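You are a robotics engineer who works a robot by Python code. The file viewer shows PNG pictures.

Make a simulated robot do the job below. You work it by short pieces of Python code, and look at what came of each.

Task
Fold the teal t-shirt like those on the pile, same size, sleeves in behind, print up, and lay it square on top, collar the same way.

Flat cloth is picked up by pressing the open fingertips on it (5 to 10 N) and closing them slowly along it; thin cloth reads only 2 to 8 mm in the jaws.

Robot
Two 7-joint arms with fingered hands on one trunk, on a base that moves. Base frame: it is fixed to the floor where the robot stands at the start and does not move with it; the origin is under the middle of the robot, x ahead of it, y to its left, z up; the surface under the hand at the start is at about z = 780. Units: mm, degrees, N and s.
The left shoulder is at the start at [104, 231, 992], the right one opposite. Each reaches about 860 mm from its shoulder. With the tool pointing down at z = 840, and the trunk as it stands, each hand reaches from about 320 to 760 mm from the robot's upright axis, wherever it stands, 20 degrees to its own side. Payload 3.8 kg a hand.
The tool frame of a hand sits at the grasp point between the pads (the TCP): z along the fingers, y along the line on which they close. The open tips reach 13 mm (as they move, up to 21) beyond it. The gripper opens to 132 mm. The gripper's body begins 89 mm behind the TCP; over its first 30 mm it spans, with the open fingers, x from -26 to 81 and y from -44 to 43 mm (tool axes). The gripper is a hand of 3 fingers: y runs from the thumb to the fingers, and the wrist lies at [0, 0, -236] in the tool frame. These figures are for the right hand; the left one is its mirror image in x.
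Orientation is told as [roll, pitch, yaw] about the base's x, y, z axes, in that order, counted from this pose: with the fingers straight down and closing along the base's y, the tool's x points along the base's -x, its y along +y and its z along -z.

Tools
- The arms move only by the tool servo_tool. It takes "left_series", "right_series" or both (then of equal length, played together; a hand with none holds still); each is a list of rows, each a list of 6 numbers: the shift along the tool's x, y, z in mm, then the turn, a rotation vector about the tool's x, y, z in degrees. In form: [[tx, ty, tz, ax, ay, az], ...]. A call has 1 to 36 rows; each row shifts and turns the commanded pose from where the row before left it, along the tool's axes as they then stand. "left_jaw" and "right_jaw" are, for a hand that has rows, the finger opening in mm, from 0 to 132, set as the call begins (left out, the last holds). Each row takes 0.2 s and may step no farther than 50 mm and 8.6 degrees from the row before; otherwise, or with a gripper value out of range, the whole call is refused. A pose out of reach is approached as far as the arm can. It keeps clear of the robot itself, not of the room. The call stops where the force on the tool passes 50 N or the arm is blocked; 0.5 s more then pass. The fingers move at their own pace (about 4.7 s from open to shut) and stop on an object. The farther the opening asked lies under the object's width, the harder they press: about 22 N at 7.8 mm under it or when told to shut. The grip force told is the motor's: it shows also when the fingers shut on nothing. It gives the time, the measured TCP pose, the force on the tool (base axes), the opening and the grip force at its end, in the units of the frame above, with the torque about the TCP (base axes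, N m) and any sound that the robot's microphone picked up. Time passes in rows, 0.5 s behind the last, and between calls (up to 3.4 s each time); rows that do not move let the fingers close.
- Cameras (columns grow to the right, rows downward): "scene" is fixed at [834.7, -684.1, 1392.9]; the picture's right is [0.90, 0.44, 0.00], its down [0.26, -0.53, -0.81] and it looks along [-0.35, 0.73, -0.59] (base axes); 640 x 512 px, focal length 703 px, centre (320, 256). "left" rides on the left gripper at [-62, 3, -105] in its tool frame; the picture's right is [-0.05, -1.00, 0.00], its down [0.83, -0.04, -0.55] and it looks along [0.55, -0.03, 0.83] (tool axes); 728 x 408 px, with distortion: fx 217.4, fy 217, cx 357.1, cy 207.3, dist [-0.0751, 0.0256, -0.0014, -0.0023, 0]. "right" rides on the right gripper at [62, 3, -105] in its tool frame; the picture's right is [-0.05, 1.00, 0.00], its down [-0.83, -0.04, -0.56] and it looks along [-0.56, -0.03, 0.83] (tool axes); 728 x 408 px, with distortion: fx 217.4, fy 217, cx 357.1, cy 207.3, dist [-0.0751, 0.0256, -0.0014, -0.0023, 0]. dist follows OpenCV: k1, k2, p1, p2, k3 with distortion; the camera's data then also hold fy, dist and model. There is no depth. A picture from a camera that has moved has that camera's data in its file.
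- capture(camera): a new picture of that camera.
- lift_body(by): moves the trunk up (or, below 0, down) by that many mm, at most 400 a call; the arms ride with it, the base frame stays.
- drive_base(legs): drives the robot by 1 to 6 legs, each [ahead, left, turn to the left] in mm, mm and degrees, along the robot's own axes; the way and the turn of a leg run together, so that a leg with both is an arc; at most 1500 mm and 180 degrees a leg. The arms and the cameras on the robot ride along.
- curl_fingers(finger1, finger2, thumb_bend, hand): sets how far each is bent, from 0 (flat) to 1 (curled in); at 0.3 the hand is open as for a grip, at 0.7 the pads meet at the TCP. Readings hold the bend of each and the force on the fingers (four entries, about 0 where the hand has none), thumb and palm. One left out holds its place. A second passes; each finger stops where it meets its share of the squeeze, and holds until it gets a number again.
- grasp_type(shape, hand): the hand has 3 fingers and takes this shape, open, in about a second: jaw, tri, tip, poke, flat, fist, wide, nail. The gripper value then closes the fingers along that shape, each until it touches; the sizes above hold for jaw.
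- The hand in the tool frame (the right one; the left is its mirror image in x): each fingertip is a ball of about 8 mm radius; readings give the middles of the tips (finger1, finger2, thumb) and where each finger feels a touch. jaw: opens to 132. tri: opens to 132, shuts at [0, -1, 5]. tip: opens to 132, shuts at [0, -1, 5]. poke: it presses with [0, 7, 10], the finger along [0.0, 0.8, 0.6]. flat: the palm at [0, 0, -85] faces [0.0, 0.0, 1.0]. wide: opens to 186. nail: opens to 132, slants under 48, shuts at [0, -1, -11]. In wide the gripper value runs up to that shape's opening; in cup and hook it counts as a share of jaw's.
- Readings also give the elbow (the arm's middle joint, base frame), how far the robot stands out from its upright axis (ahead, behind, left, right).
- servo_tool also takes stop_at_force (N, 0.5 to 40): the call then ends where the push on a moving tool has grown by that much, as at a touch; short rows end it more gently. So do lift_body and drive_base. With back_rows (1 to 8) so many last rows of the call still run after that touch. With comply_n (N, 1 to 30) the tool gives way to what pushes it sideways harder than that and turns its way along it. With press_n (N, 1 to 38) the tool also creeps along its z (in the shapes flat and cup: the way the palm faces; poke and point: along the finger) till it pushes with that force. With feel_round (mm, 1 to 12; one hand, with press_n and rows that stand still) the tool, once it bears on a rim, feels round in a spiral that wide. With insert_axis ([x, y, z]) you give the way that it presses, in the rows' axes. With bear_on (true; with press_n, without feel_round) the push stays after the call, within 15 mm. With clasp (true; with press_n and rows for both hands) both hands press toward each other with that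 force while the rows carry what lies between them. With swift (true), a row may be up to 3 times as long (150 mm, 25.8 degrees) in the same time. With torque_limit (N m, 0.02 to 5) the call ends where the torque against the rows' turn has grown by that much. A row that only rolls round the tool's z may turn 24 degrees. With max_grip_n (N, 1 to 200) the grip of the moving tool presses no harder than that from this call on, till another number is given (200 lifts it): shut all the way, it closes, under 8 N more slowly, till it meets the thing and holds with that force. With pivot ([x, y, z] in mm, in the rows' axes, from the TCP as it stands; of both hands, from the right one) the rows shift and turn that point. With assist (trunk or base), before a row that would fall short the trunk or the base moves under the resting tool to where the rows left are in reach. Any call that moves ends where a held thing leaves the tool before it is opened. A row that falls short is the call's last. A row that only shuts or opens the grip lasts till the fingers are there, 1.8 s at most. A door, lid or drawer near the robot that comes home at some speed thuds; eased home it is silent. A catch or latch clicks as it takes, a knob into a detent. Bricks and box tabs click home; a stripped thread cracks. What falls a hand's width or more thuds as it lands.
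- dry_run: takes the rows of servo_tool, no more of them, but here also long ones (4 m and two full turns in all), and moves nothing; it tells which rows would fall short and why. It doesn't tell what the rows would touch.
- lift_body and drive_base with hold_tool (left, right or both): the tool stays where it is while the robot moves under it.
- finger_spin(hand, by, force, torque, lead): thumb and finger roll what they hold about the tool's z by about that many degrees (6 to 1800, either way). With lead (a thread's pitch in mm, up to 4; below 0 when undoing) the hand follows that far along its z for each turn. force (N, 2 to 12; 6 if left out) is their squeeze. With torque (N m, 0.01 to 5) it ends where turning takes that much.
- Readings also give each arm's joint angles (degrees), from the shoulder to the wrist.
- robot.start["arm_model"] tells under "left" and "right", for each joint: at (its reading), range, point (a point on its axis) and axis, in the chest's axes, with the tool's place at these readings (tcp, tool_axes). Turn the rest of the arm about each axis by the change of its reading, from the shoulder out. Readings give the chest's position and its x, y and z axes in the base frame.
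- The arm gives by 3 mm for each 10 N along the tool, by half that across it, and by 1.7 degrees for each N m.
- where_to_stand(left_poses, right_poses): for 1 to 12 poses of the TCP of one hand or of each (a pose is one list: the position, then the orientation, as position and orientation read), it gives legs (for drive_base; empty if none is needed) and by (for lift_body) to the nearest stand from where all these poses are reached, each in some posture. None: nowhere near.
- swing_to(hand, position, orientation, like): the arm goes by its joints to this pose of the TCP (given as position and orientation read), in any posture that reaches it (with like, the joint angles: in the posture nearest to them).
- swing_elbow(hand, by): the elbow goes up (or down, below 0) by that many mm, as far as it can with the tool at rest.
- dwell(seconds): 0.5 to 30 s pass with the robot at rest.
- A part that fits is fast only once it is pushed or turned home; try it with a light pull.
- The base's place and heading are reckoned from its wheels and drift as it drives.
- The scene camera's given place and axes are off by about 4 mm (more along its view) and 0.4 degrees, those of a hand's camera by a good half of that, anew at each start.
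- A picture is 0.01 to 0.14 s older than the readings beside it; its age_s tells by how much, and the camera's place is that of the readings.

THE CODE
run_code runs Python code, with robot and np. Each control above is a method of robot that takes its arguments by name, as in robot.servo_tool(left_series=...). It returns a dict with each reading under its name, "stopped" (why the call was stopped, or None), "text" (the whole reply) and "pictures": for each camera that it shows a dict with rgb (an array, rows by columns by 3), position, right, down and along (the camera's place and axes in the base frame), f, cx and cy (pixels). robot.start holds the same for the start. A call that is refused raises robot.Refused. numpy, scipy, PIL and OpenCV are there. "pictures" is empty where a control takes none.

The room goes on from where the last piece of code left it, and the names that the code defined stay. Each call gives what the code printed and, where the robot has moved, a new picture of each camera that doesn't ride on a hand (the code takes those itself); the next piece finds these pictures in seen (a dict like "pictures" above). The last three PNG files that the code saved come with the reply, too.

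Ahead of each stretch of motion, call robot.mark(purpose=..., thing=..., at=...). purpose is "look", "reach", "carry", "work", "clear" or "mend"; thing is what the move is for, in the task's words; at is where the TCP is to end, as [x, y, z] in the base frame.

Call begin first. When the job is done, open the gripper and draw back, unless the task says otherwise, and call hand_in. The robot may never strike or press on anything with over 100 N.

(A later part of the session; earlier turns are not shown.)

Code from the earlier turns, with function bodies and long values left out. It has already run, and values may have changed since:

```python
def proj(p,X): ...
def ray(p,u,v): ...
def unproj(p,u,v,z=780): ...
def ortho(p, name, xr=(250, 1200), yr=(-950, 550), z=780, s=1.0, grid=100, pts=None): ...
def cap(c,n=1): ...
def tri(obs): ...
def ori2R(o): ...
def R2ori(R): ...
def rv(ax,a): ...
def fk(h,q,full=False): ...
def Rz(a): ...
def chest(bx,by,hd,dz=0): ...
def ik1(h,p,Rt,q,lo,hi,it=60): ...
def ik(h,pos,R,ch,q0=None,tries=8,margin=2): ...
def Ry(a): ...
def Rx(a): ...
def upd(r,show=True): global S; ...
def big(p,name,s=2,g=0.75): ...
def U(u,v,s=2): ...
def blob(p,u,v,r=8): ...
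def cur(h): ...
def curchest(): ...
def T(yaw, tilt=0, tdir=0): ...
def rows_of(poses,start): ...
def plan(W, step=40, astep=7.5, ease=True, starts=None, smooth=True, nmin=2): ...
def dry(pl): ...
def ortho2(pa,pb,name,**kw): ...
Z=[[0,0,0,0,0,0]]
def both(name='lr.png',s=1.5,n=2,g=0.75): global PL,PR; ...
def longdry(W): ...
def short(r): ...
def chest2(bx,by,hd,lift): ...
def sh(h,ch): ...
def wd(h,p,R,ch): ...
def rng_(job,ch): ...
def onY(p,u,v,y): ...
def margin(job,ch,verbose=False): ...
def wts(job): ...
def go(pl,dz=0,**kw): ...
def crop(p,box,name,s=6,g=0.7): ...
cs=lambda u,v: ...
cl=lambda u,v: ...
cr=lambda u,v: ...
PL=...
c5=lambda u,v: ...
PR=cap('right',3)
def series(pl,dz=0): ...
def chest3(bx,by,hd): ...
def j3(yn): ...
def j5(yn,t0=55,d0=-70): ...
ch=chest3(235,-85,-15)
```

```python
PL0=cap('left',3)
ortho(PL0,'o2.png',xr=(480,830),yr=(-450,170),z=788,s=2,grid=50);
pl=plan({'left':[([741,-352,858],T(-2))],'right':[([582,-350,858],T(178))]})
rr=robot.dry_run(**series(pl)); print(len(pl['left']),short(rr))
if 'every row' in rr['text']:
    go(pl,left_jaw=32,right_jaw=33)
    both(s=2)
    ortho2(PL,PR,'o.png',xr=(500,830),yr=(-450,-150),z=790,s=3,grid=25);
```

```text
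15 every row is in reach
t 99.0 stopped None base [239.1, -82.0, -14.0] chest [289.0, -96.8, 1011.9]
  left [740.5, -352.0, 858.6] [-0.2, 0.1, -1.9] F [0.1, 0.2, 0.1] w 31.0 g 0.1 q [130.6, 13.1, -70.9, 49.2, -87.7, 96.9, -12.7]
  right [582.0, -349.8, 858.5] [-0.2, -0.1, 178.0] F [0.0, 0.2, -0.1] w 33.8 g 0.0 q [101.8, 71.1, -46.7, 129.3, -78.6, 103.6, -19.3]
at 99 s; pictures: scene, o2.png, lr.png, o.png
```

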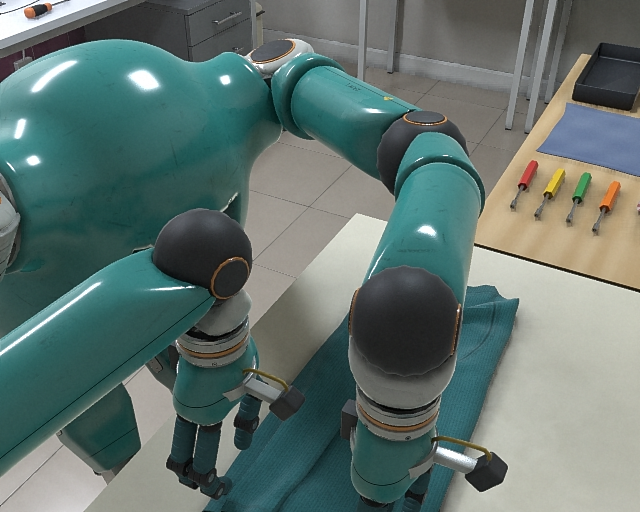

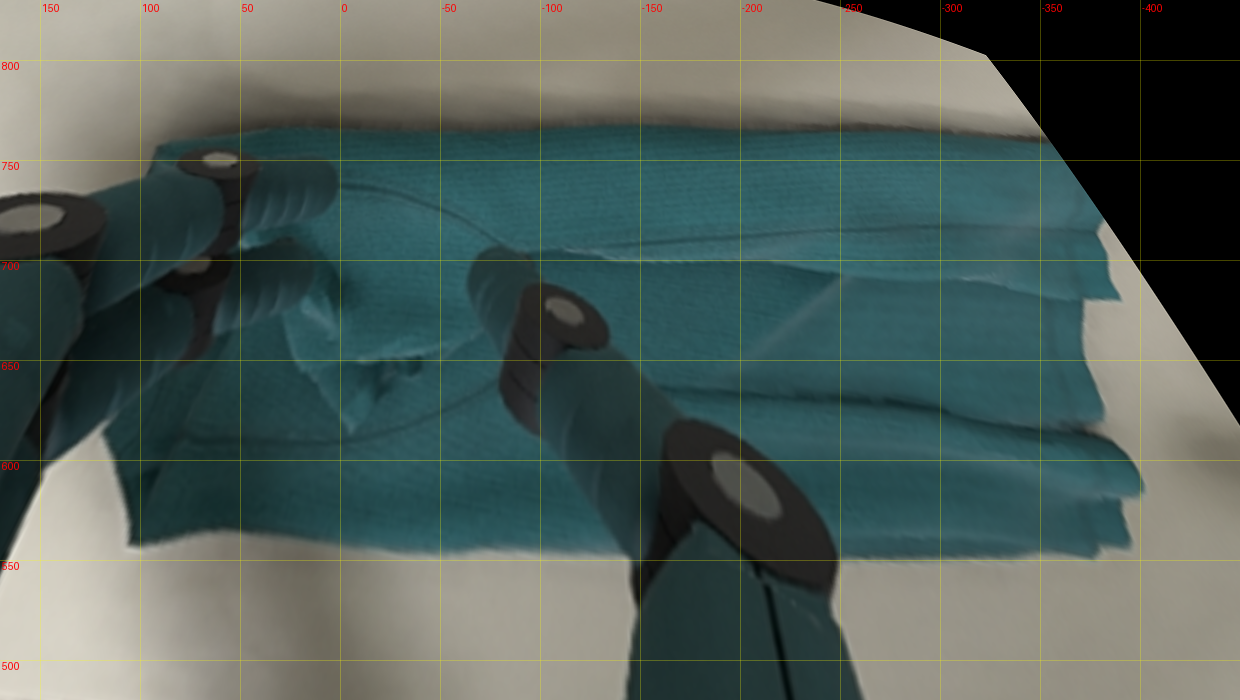

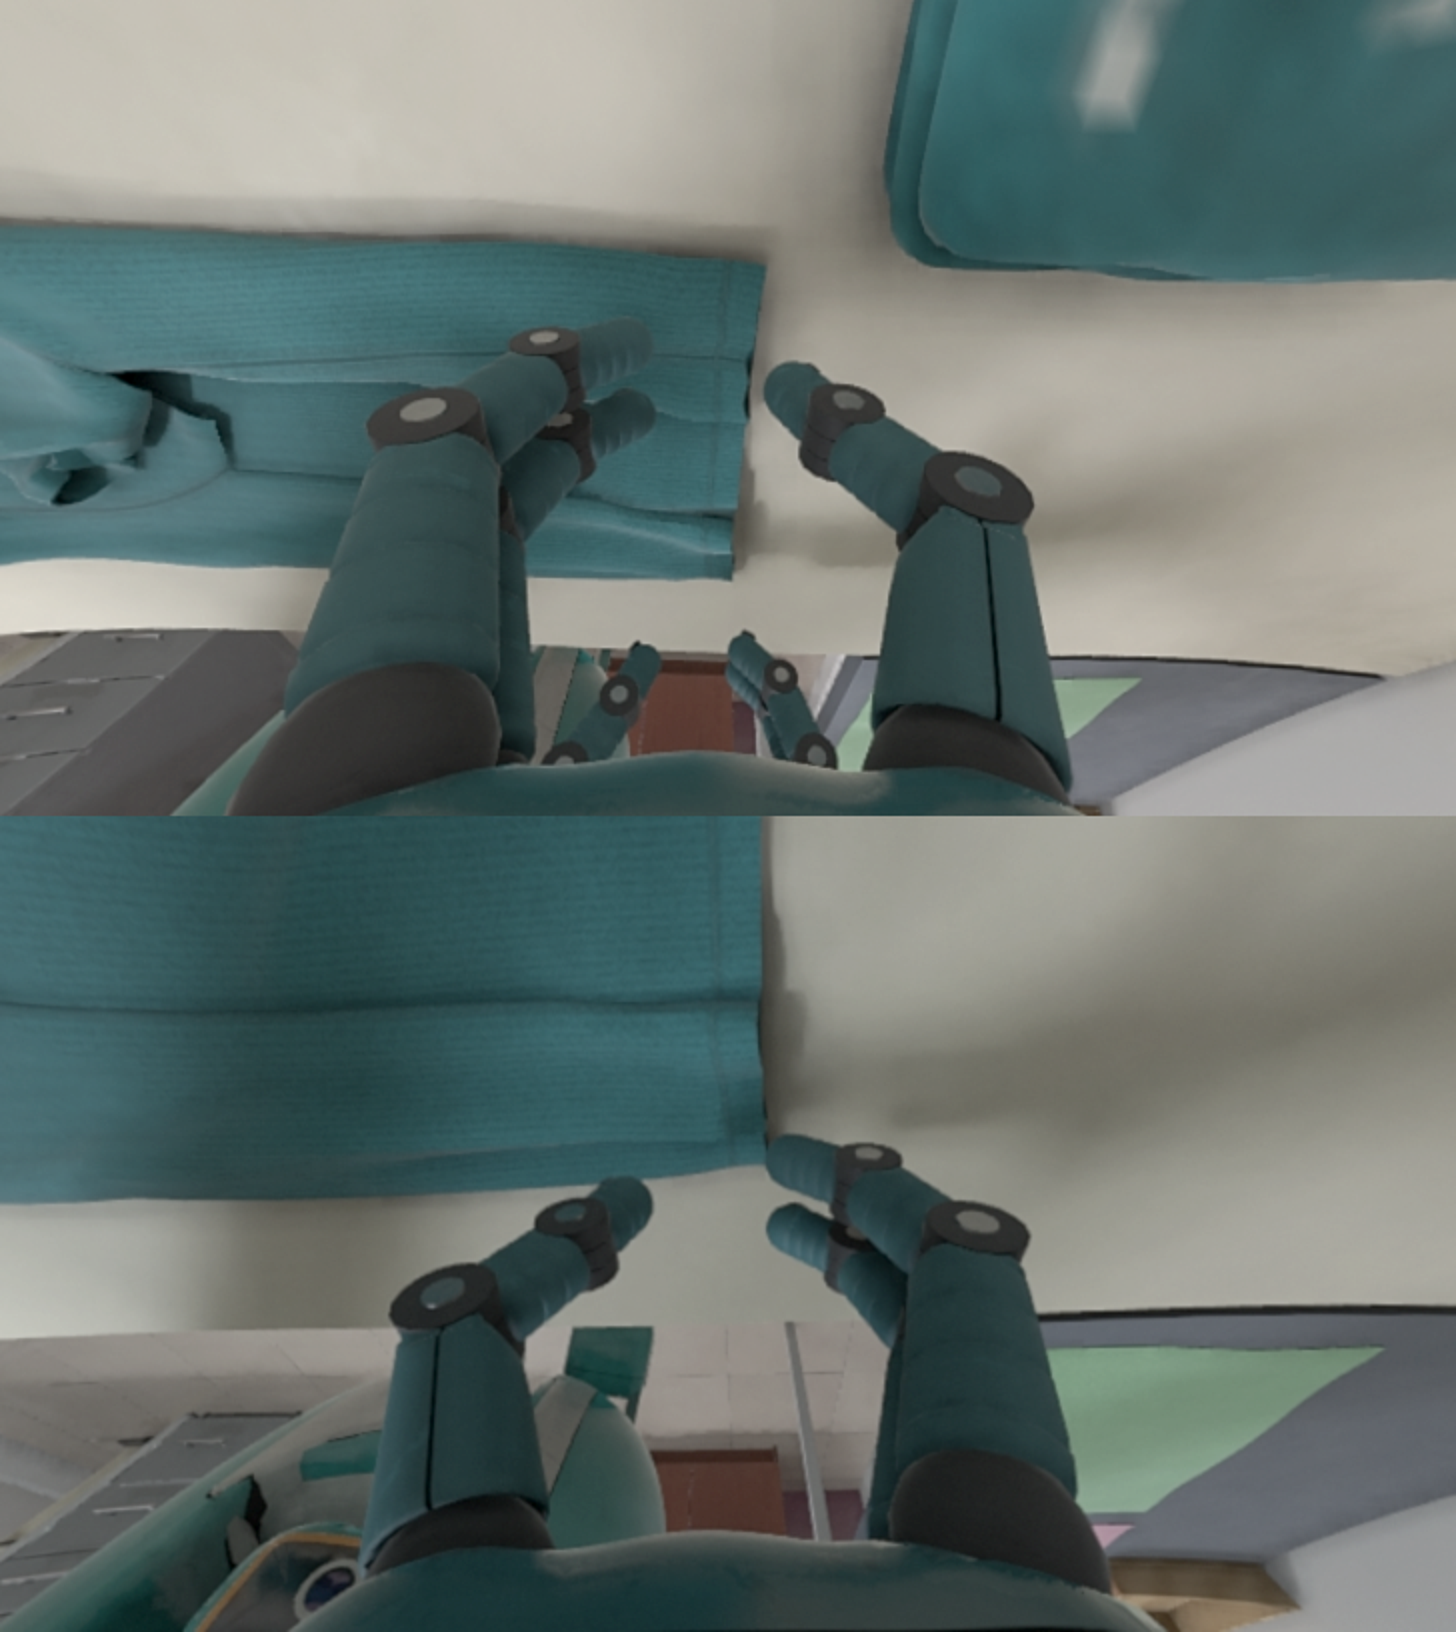

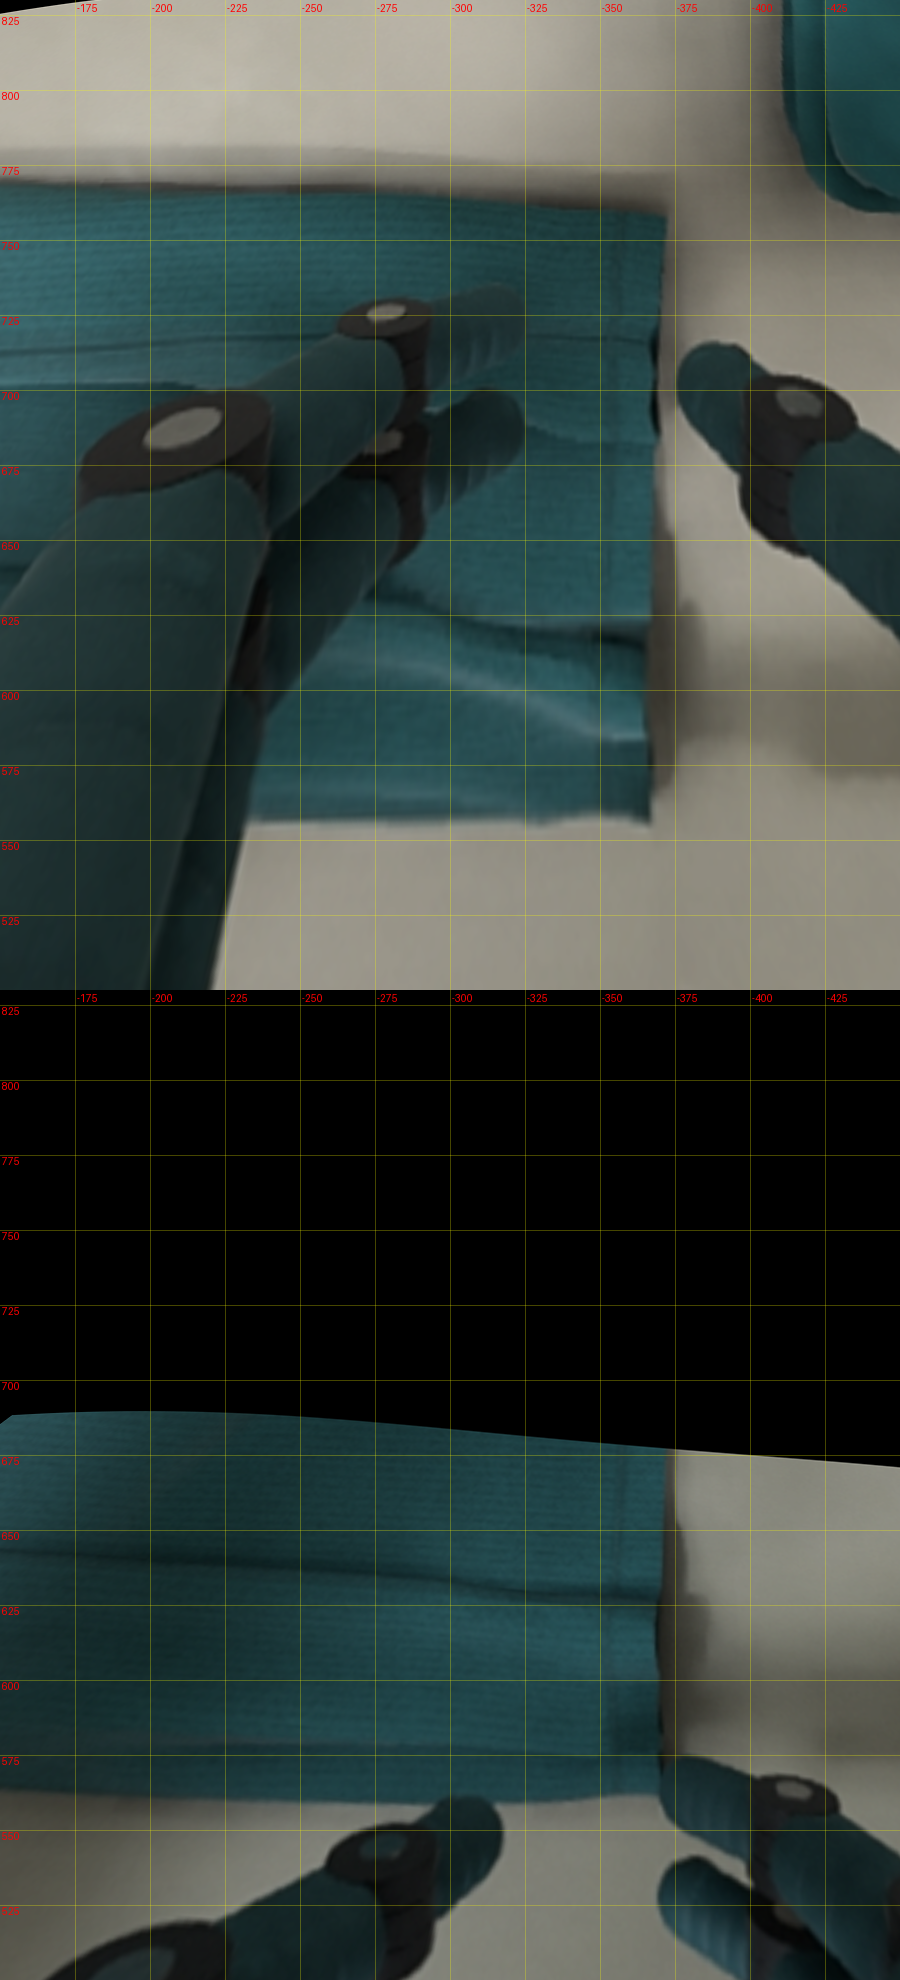

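```python
pl=plan({'left':[([740,-346,806],T(-2))],'right':[([582,-345,809],T(178))]},step=22,ease=False)
go(pl)
upd(robot.servo_tool(left_series=Z*5,right_series=Z*5,press_n=8))
both('a.png',s=1.3,n=1)
robot.mark(purpose='work',thing='teal t-shirt',at=[740,-332,798])
upd(robot.servo_tool(left_series=[[0,2.4,0,0,0,0]]*6+Z*2,right_series=[[0,-2.4,0,0,0,0]]*6+Z*2,press_n=8,left_jaw=0,right_jaw=0))
both(s=2)
```

```text
t 100.1 stopped None base [239.1, -82.0, -14.0] chest [288.3, -96.7, 1012.6]
  left [740.0, -345.5, 805.7] [0.0, -0.3, -1.9] F [-0.4, 0.3, 0.3] w 31.0 g 0.0 q [125.3, 14.3, -73.4, 54.4, -90.2, 92.5, -10.3]
  right [582.2, -345.3, 808.3] [0.2, 0.2, 177.9] F [0.0, 0.0, 0.2] w 33.8 g 0.0 q [96.8, 69.8, -51.2, 131.3, -86.7, 99.4, -18.8]
t 101.3 stopped None base [239.1, -82.0, -14.0] chest [287.8, -96.3, 1012.8]
  left [740.2, -345.8, 797.3] [0.1, -0.4, -1.9] F [1.1, 0.9, 7.1] w 32.5 g 0.0 q [124.6, 13.9, -73.8, 54.1, -90.7, 91.8, -10.5]
  right [582.5, -345.5, 800.5] [0.5, 0.4, 177.8] F [-0.6, -0.2, 7.3] w 33.8 g 0.0 q [95.8, 69.6, -51.8, 131.5, -88.3, 98.9, -18.8]
t 103.4 stopped None base [239.1, -81.9, -14.0] chest [287.8, -96.0, 1012.6]
  left [740.4, -330.9, 798.2] [0.2, -0.2, -2.0] F [0.1, 1.7, 8.6] w 0.0 g 16.3 q [123.8, 17.2, -73.6, 59.2, -90.5, 92.1, -8.8]
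  right [582.9, -331.0, 800.8] [0.3, 0.6, 177.8] F [-0.2, -0.8, 8.7] w 0.0 g 16.0 q [96.9, 66.9, -52.4, 131.5, -88.7, 99.5, -16.2]
at 104 s; pictures: scene, a.png, lr.png
```

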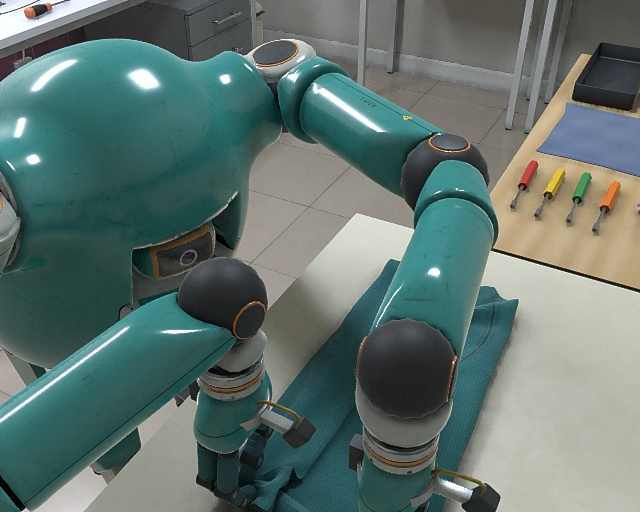

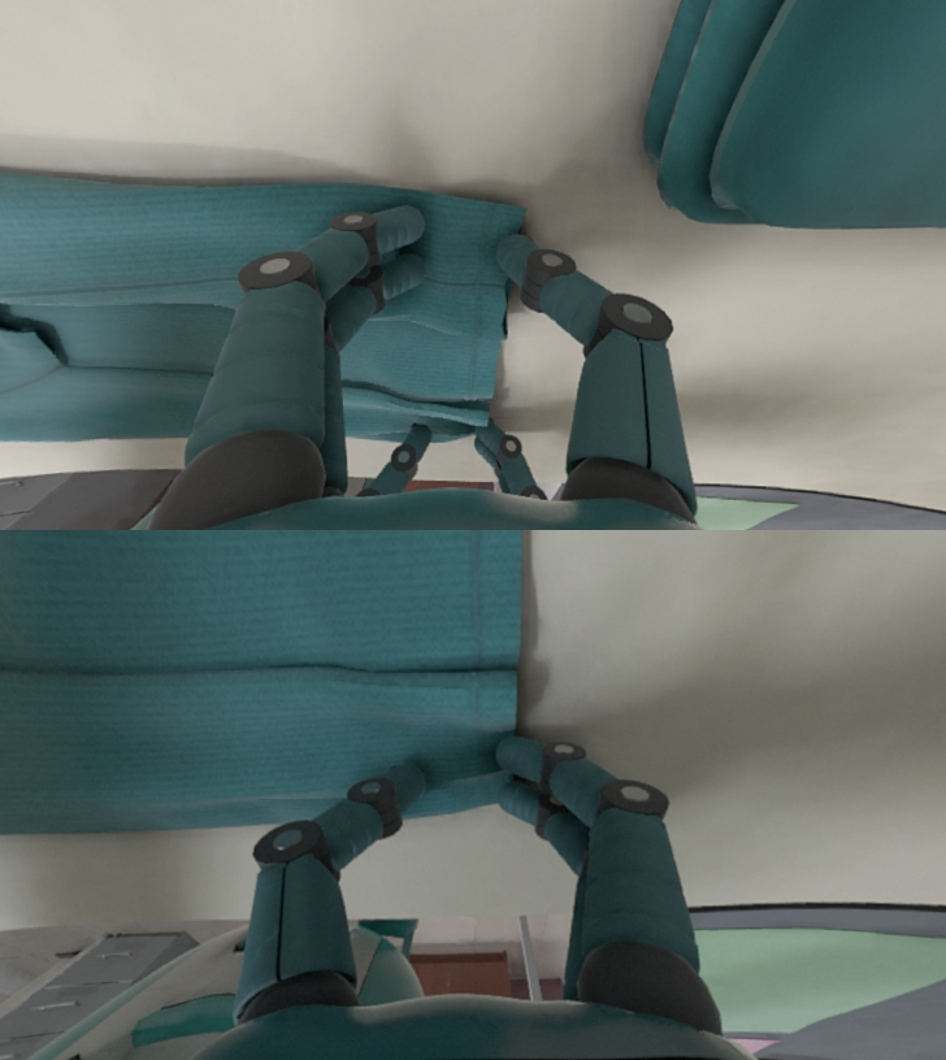

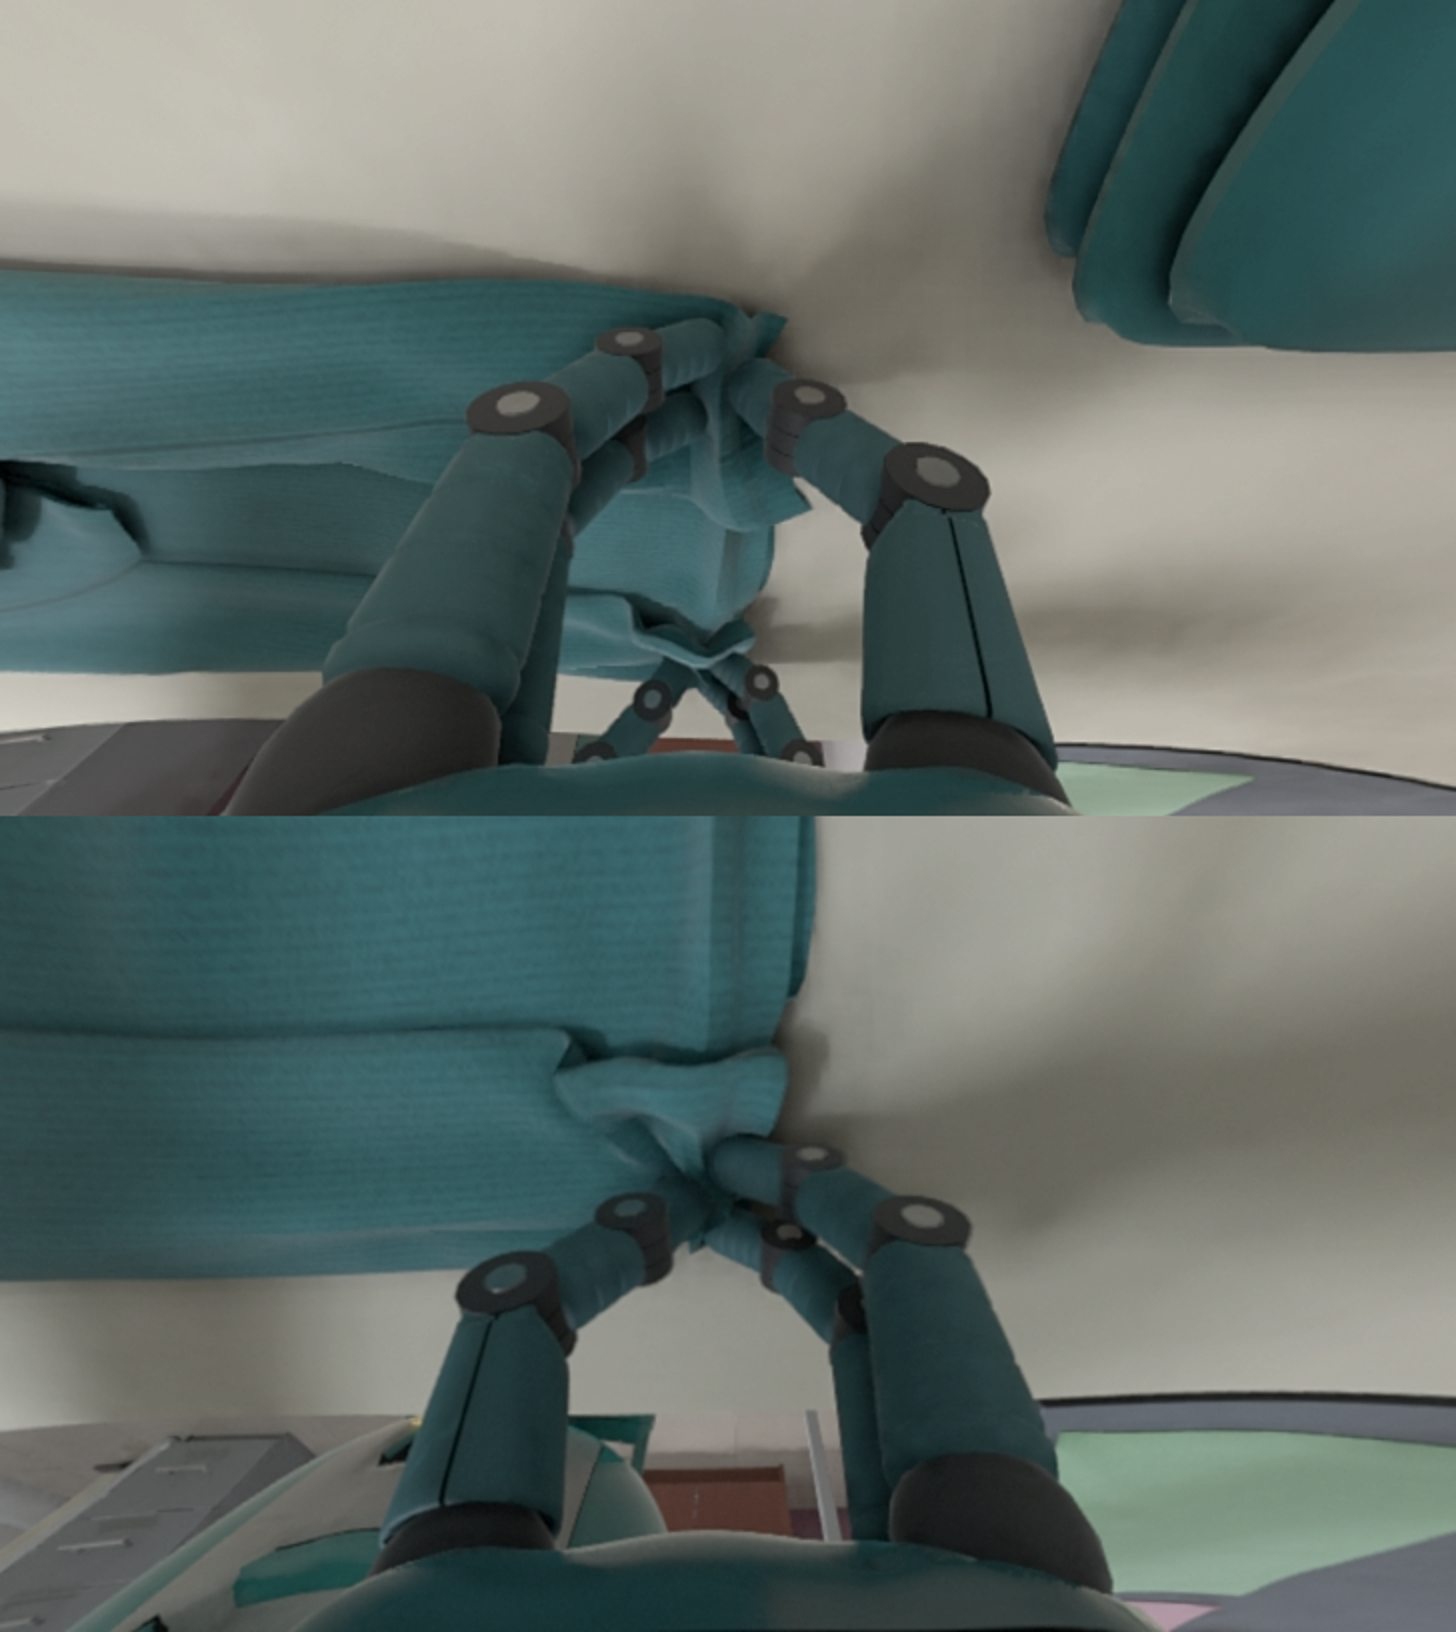

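```python
W={'left':[],'right':[]}
for a in (12,30,55,80,105,130,152,168):
    c=np.cos(np.radians(a));s=np.sin(np.radians(a));f=a/168
    y=-146-185*c; z=798+150*s+6*f
    W['left'].append(([740.5+7*f,y,z],T(-2,8*f,-90)))
    W['right'].append(([582.5+6*f,y+2*f,z+2.5],T(178,8*f,-90)))
print([np.round(w[0]) for w in W['left']])
pl=plan(W,step=26)
rr=robot.dry_run(**series(pl,-4)); print(len(pl['left']),short(rr))
if 'every row' in rr['text']:
    robot.mark(purpose='work',thing='teal t-shirt',at=[747,50,825])
    go(pl,dz=-4)
    both(s=2)
    ortho2(PL,PR,'o.png',xr=(500,830),yr=(-250,170),z=792,s=2.5,grid=25);
```

```text
[array([ 741., -327.,  830.]), array([ 742., -306.,  874.]), array([ 743., -252.,  923.]), array([ 744., -178.,  949.]), array([745., -98., 947.]), array([746., -27., 918.]), array([747.,  17., 874.]), array([748.,  35., 835.])]
22 every row is in reach
t 108.9 stopped None base [239.1, -82.0, -14.0] chest [288.5, -96.9, 1013.1]
  left [748.7, 34.8, 834.3] [-8.1, -0.2, -2.2] F [-0.2, -0.2, 0.1] w 0.0 g 22.2 q [102.0, 88.5, -59.9, 119.3, -78.0, 83.8, -21.2]
  right [588.0, 36.7, 838.8] [7.9, -0.2, 178.2] F [0.6, 0.0, 0.1] w 0.0 g 22.1 q [139.7, 2.2, -77.6, 80.0, -76.5, 93.9, 4.5]
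at 109 s; pictures: scene, lr.png, o.png
```

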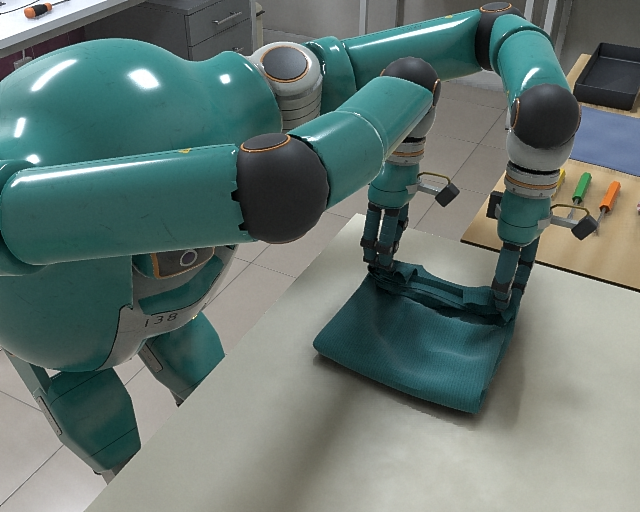

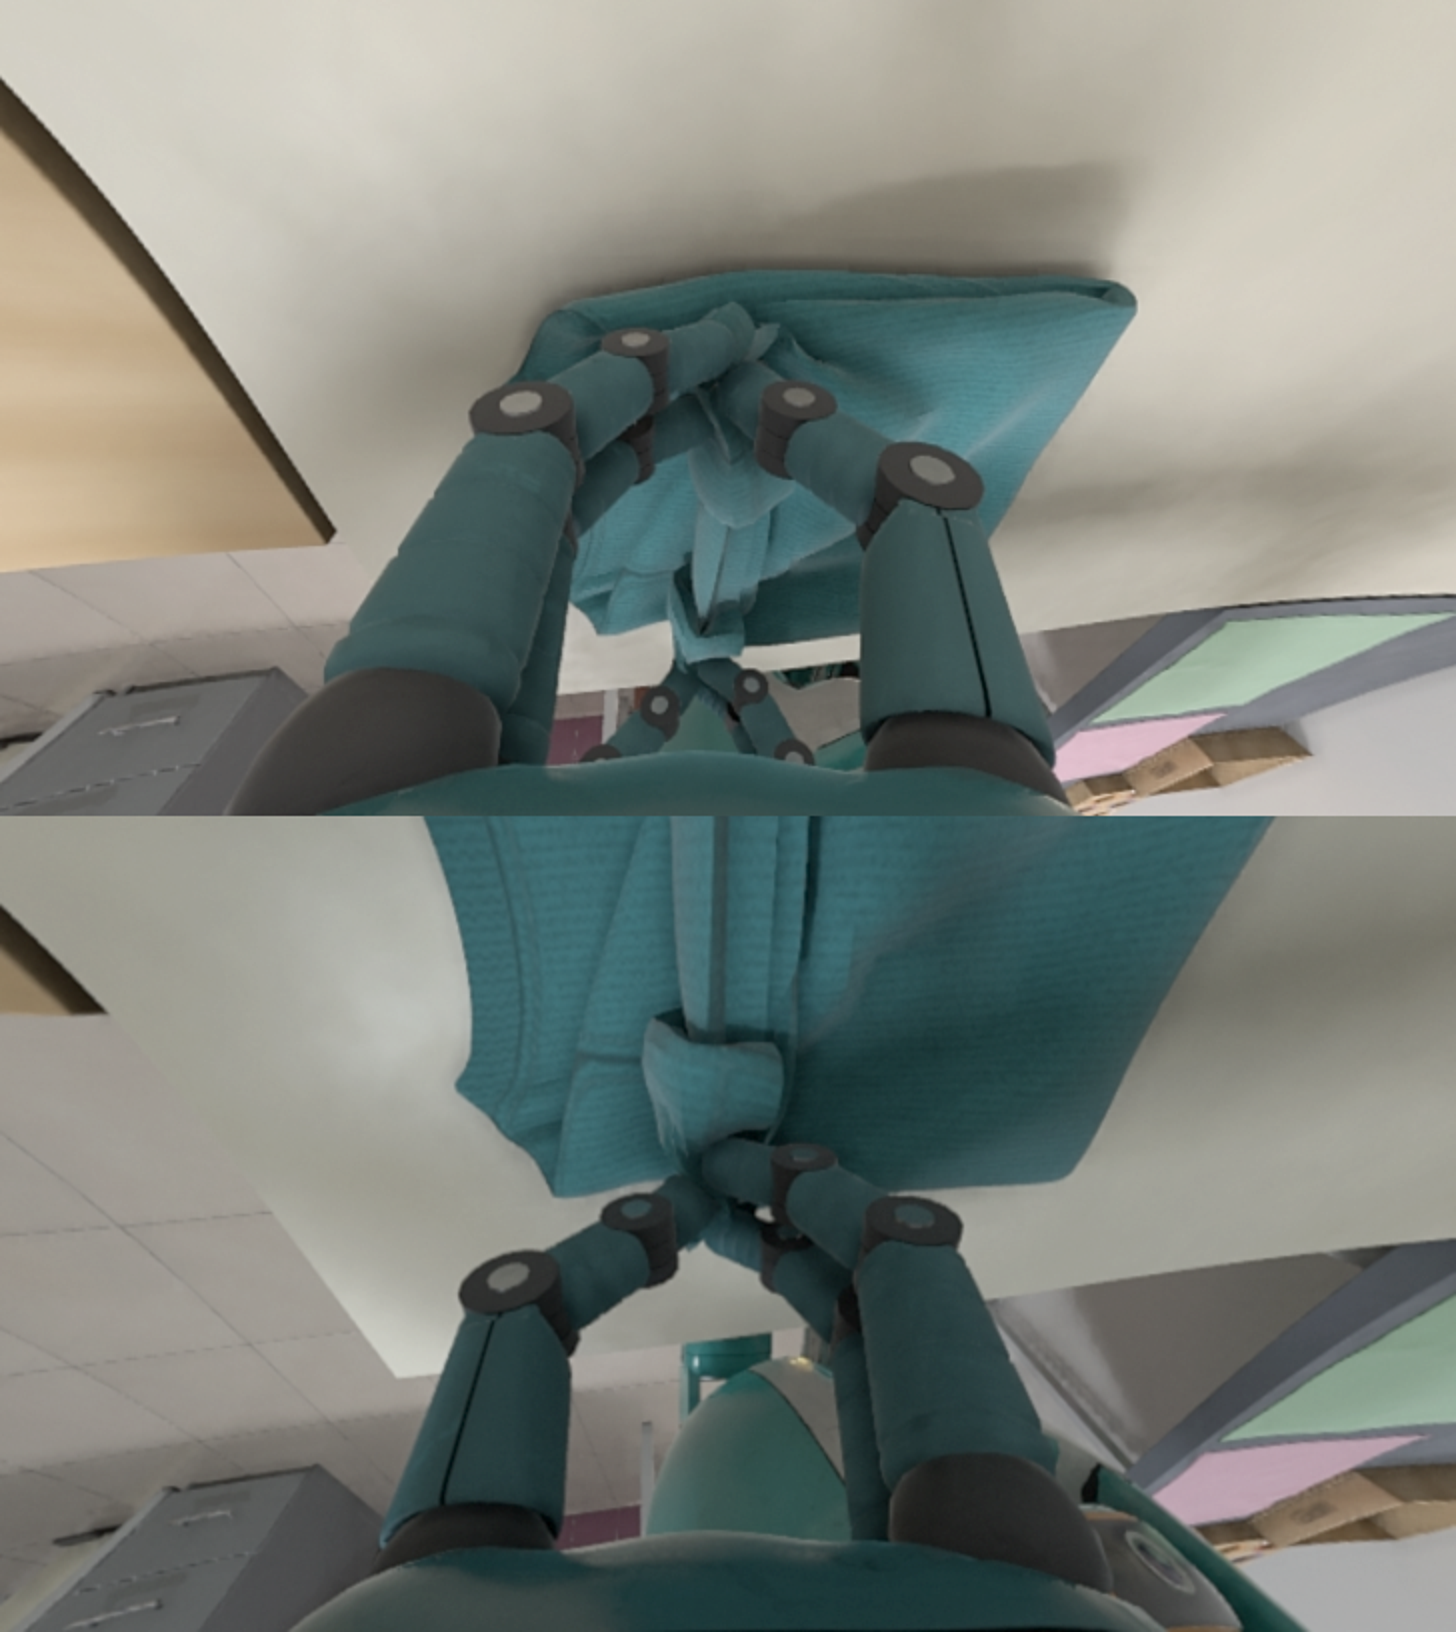

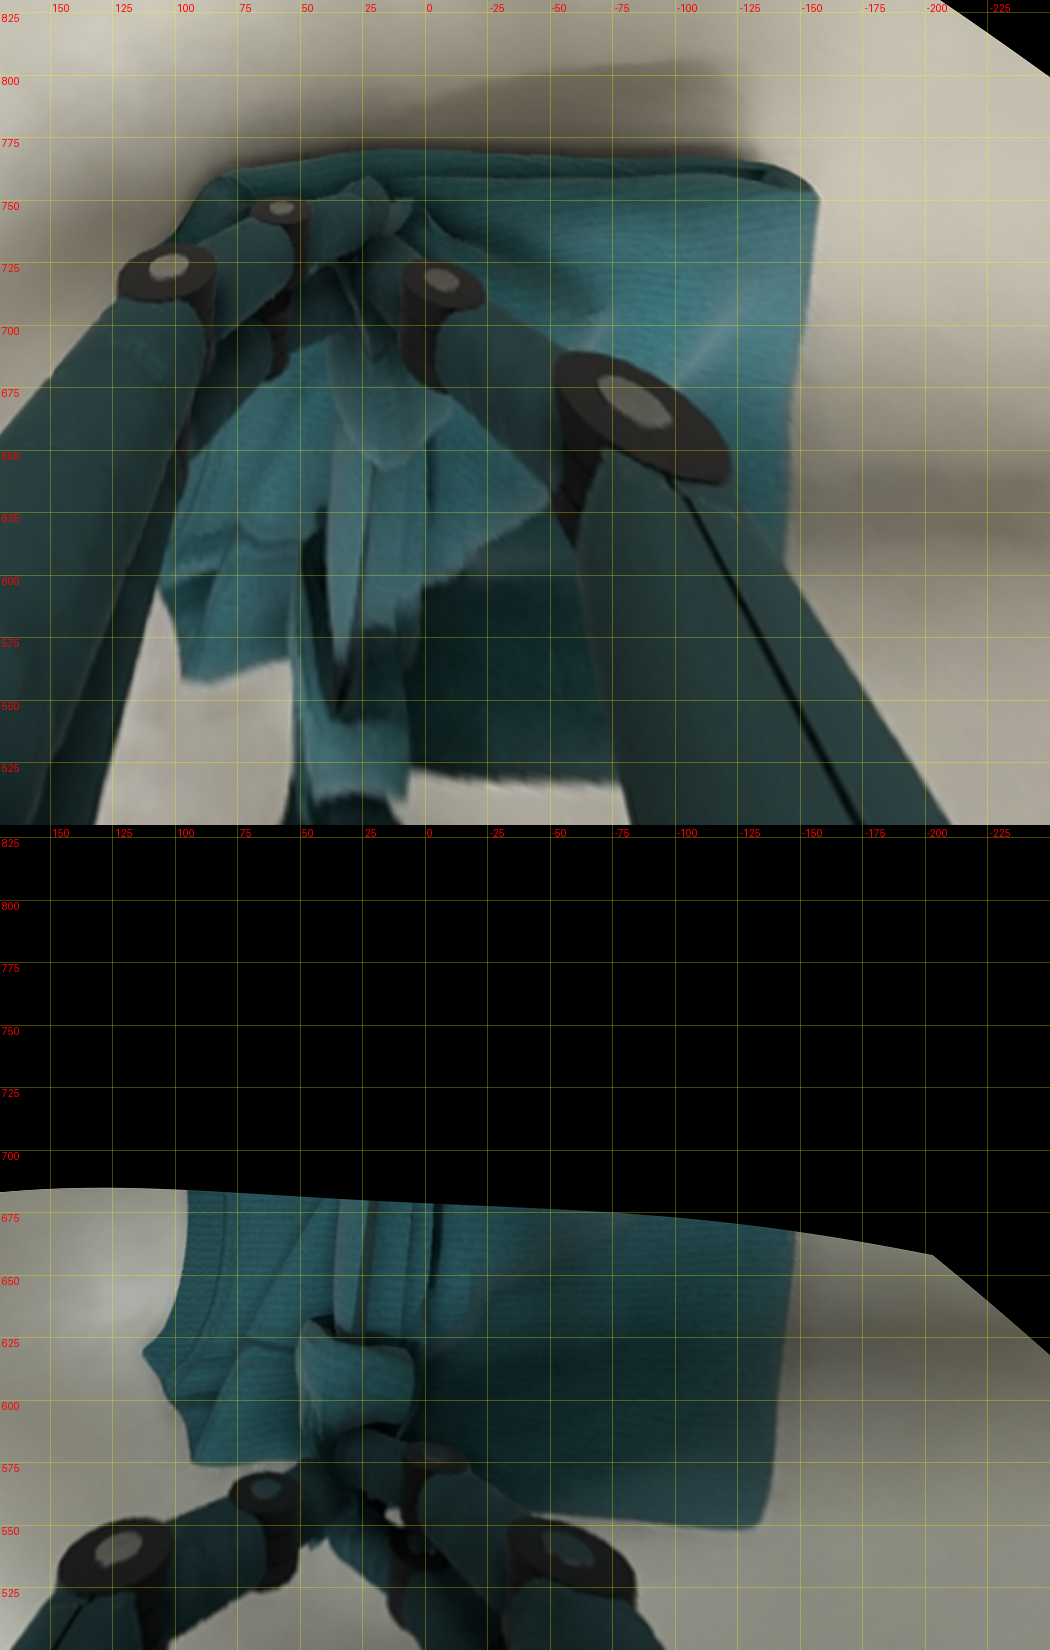

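```python
PS=cap('scene',3); ortho(PS,'o.png',xr=(500,830),yr=(-250,170),z=790,s=3,grid=25);
print('fold corners',tri([(PS,476,410),(PL,*U(1135,300))]),tri([(PS,314,345),(PR,*U(1072,1172-816))]))
for t in (35,28,20):
    path=[(36,826,t*.7),(38,817,t),(60,817,t*.8),(90,817,t*.5),(105,835,t*.2)]
    W={'left':[([749,y,z],T(-2,tt,-90)) for y,z,tt in path],'right':[([589,y+2,z+3],T(178,tt,-90)) for y,z,tt in path]}
    print(t,short(robot.dry_run(**series(plan(W,step=14,astep=6)))))
```

```text
fold corners (array([ 759.2, -138.9,  802.4]), [0.9, 0.9]) (array([ 555. , -124.6,  801.3]), [2.4, 2.4])
35 every row is in reach
28 every row is in reach
20 every row is in reach
at 109 s; pictures: scene, o.png
```

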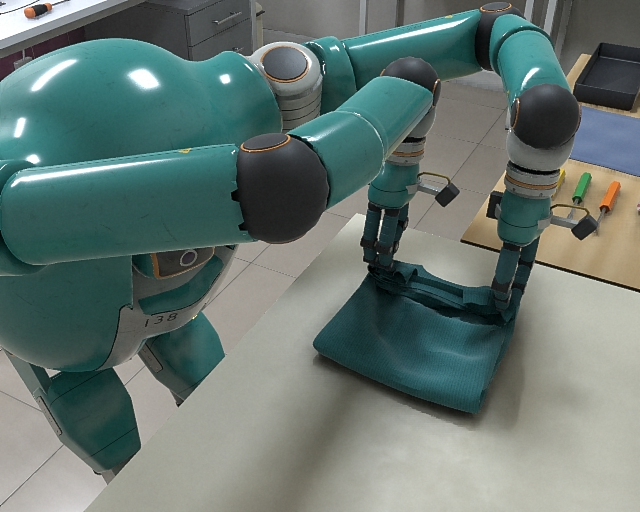

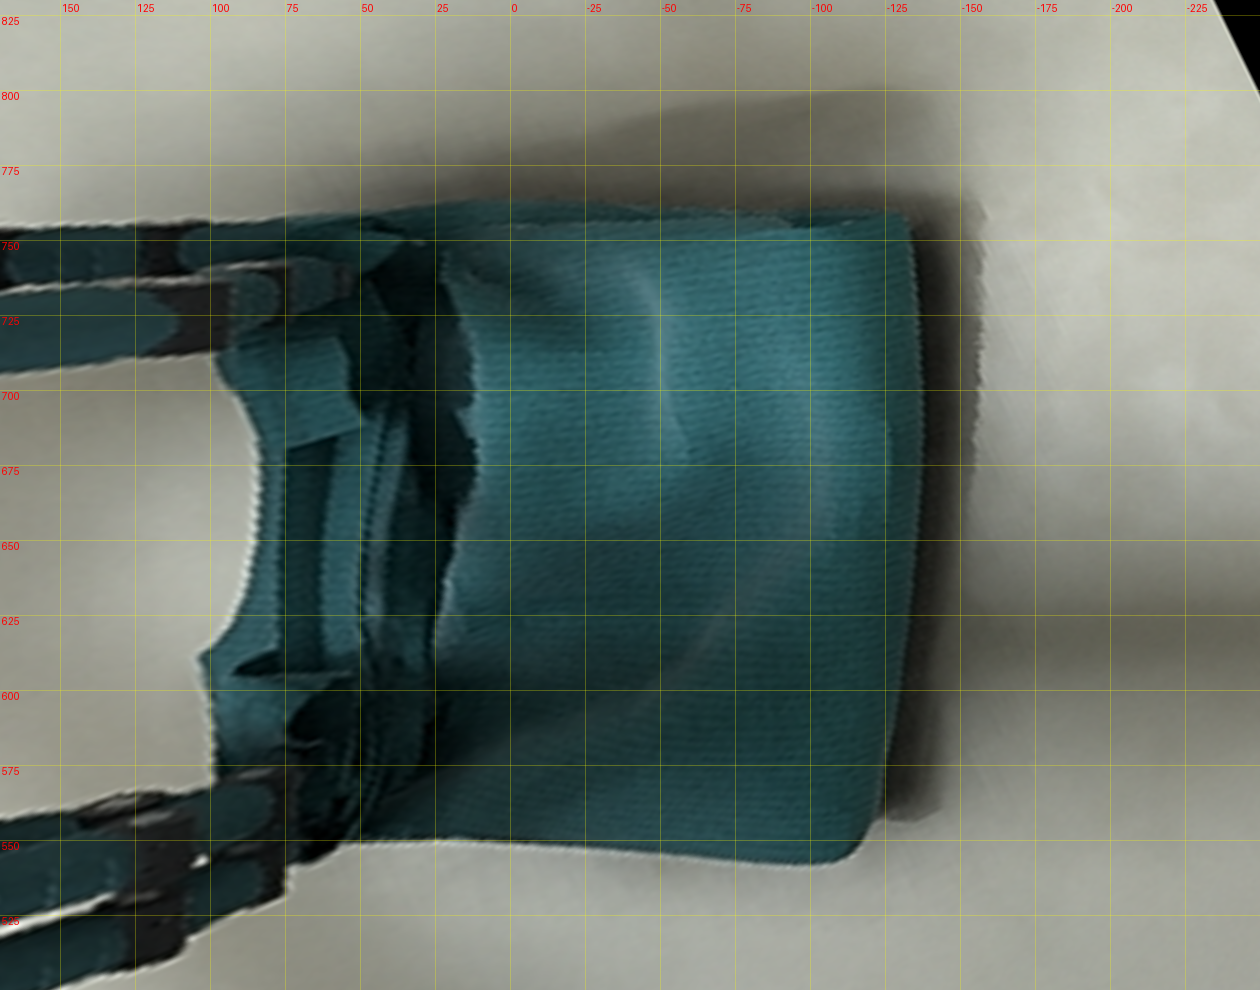

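```python
p1=plan({'left':[([750,42,826],T(-2,35,-90))],'right':[([590,40,821],T(178,35,-90))]},step=10,astep=6,ease=False)
go(p1)
W={'left':[([750,62,825],T(-2,25,-90)),([750,92,821],T(-2,12,-90)),([750,108,835],T(-2,5,-90)),([750,80,895],T(-2))],
   'right':[([590,60,820],T(178,25,-90)),([590,92,816],T(178,12,-90)),([590,108,832],T(178,5,-90)),([590,80,895],T(178))]}
pl=plan(W,step=18,astep=6)
for h in pl: pl[h]=[cur(h)]*4+pl[h]
rr=robot.dry_run(**series(pl)); print(len(pl['left']),short(rr))
if 'every row' in rr['text']:
    robot.mark(purpose='clear',thing='teal t-shirt',at=[750,80,895])
    go(pl,left_jaw=28,right_jaw=28)
    both(s=2)
    PS=cap('scene',3); ortho(PS,'o.png',xr=(500,830),yr=(-250,170),z=797,s=3,grid=25);
```

```text
t 110.4 stopped None base [239.1, -82.0, -14.0] chest [288.4, -96.7, 1013.1]
  left [750.5, 41.5, 826.4] [-35.1, -1.4, -1.7] F [-0.7, 0.2, 0.0] w 0.0 g 21.9 q [85.1, 105.1, -58.3, 119.4, -55.4, 51.5, -50.6]
  right [589.7, 40.2, 821.5] [35.2, 1.0, 178.1] F [0.5, 0.8, 0.4] w 0.0 g 22.0 q [148.0, -23.0, -90.8, 42.4, -70.2, 112.7, -11.0]
15 every row is in reach
t 114.5 stopped None base [239.1, -82.0, -14.0] chest [288.5, -96.5, 1012.3]
  left [749.9, 80.5, 894.5] [0.2, 0.1, -1.8] F [0.0, -0.2, -0.1] w 28.5 g 0.0 q [107.8, 90.4, -55.8, 116.2, -74.4, 99.6, -22.7]
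  right [589.4, 79.3, 893.7] [-0.2, 0.2, 178.4] F [-0.2, 0.4, -0.2] w 27.6 g 0.1 q [147.0, 2.5, -74.9, 75.2, -70.8, 88.8, 1.7]
at 114 s; pictures: scene, lr.png, o.png
```

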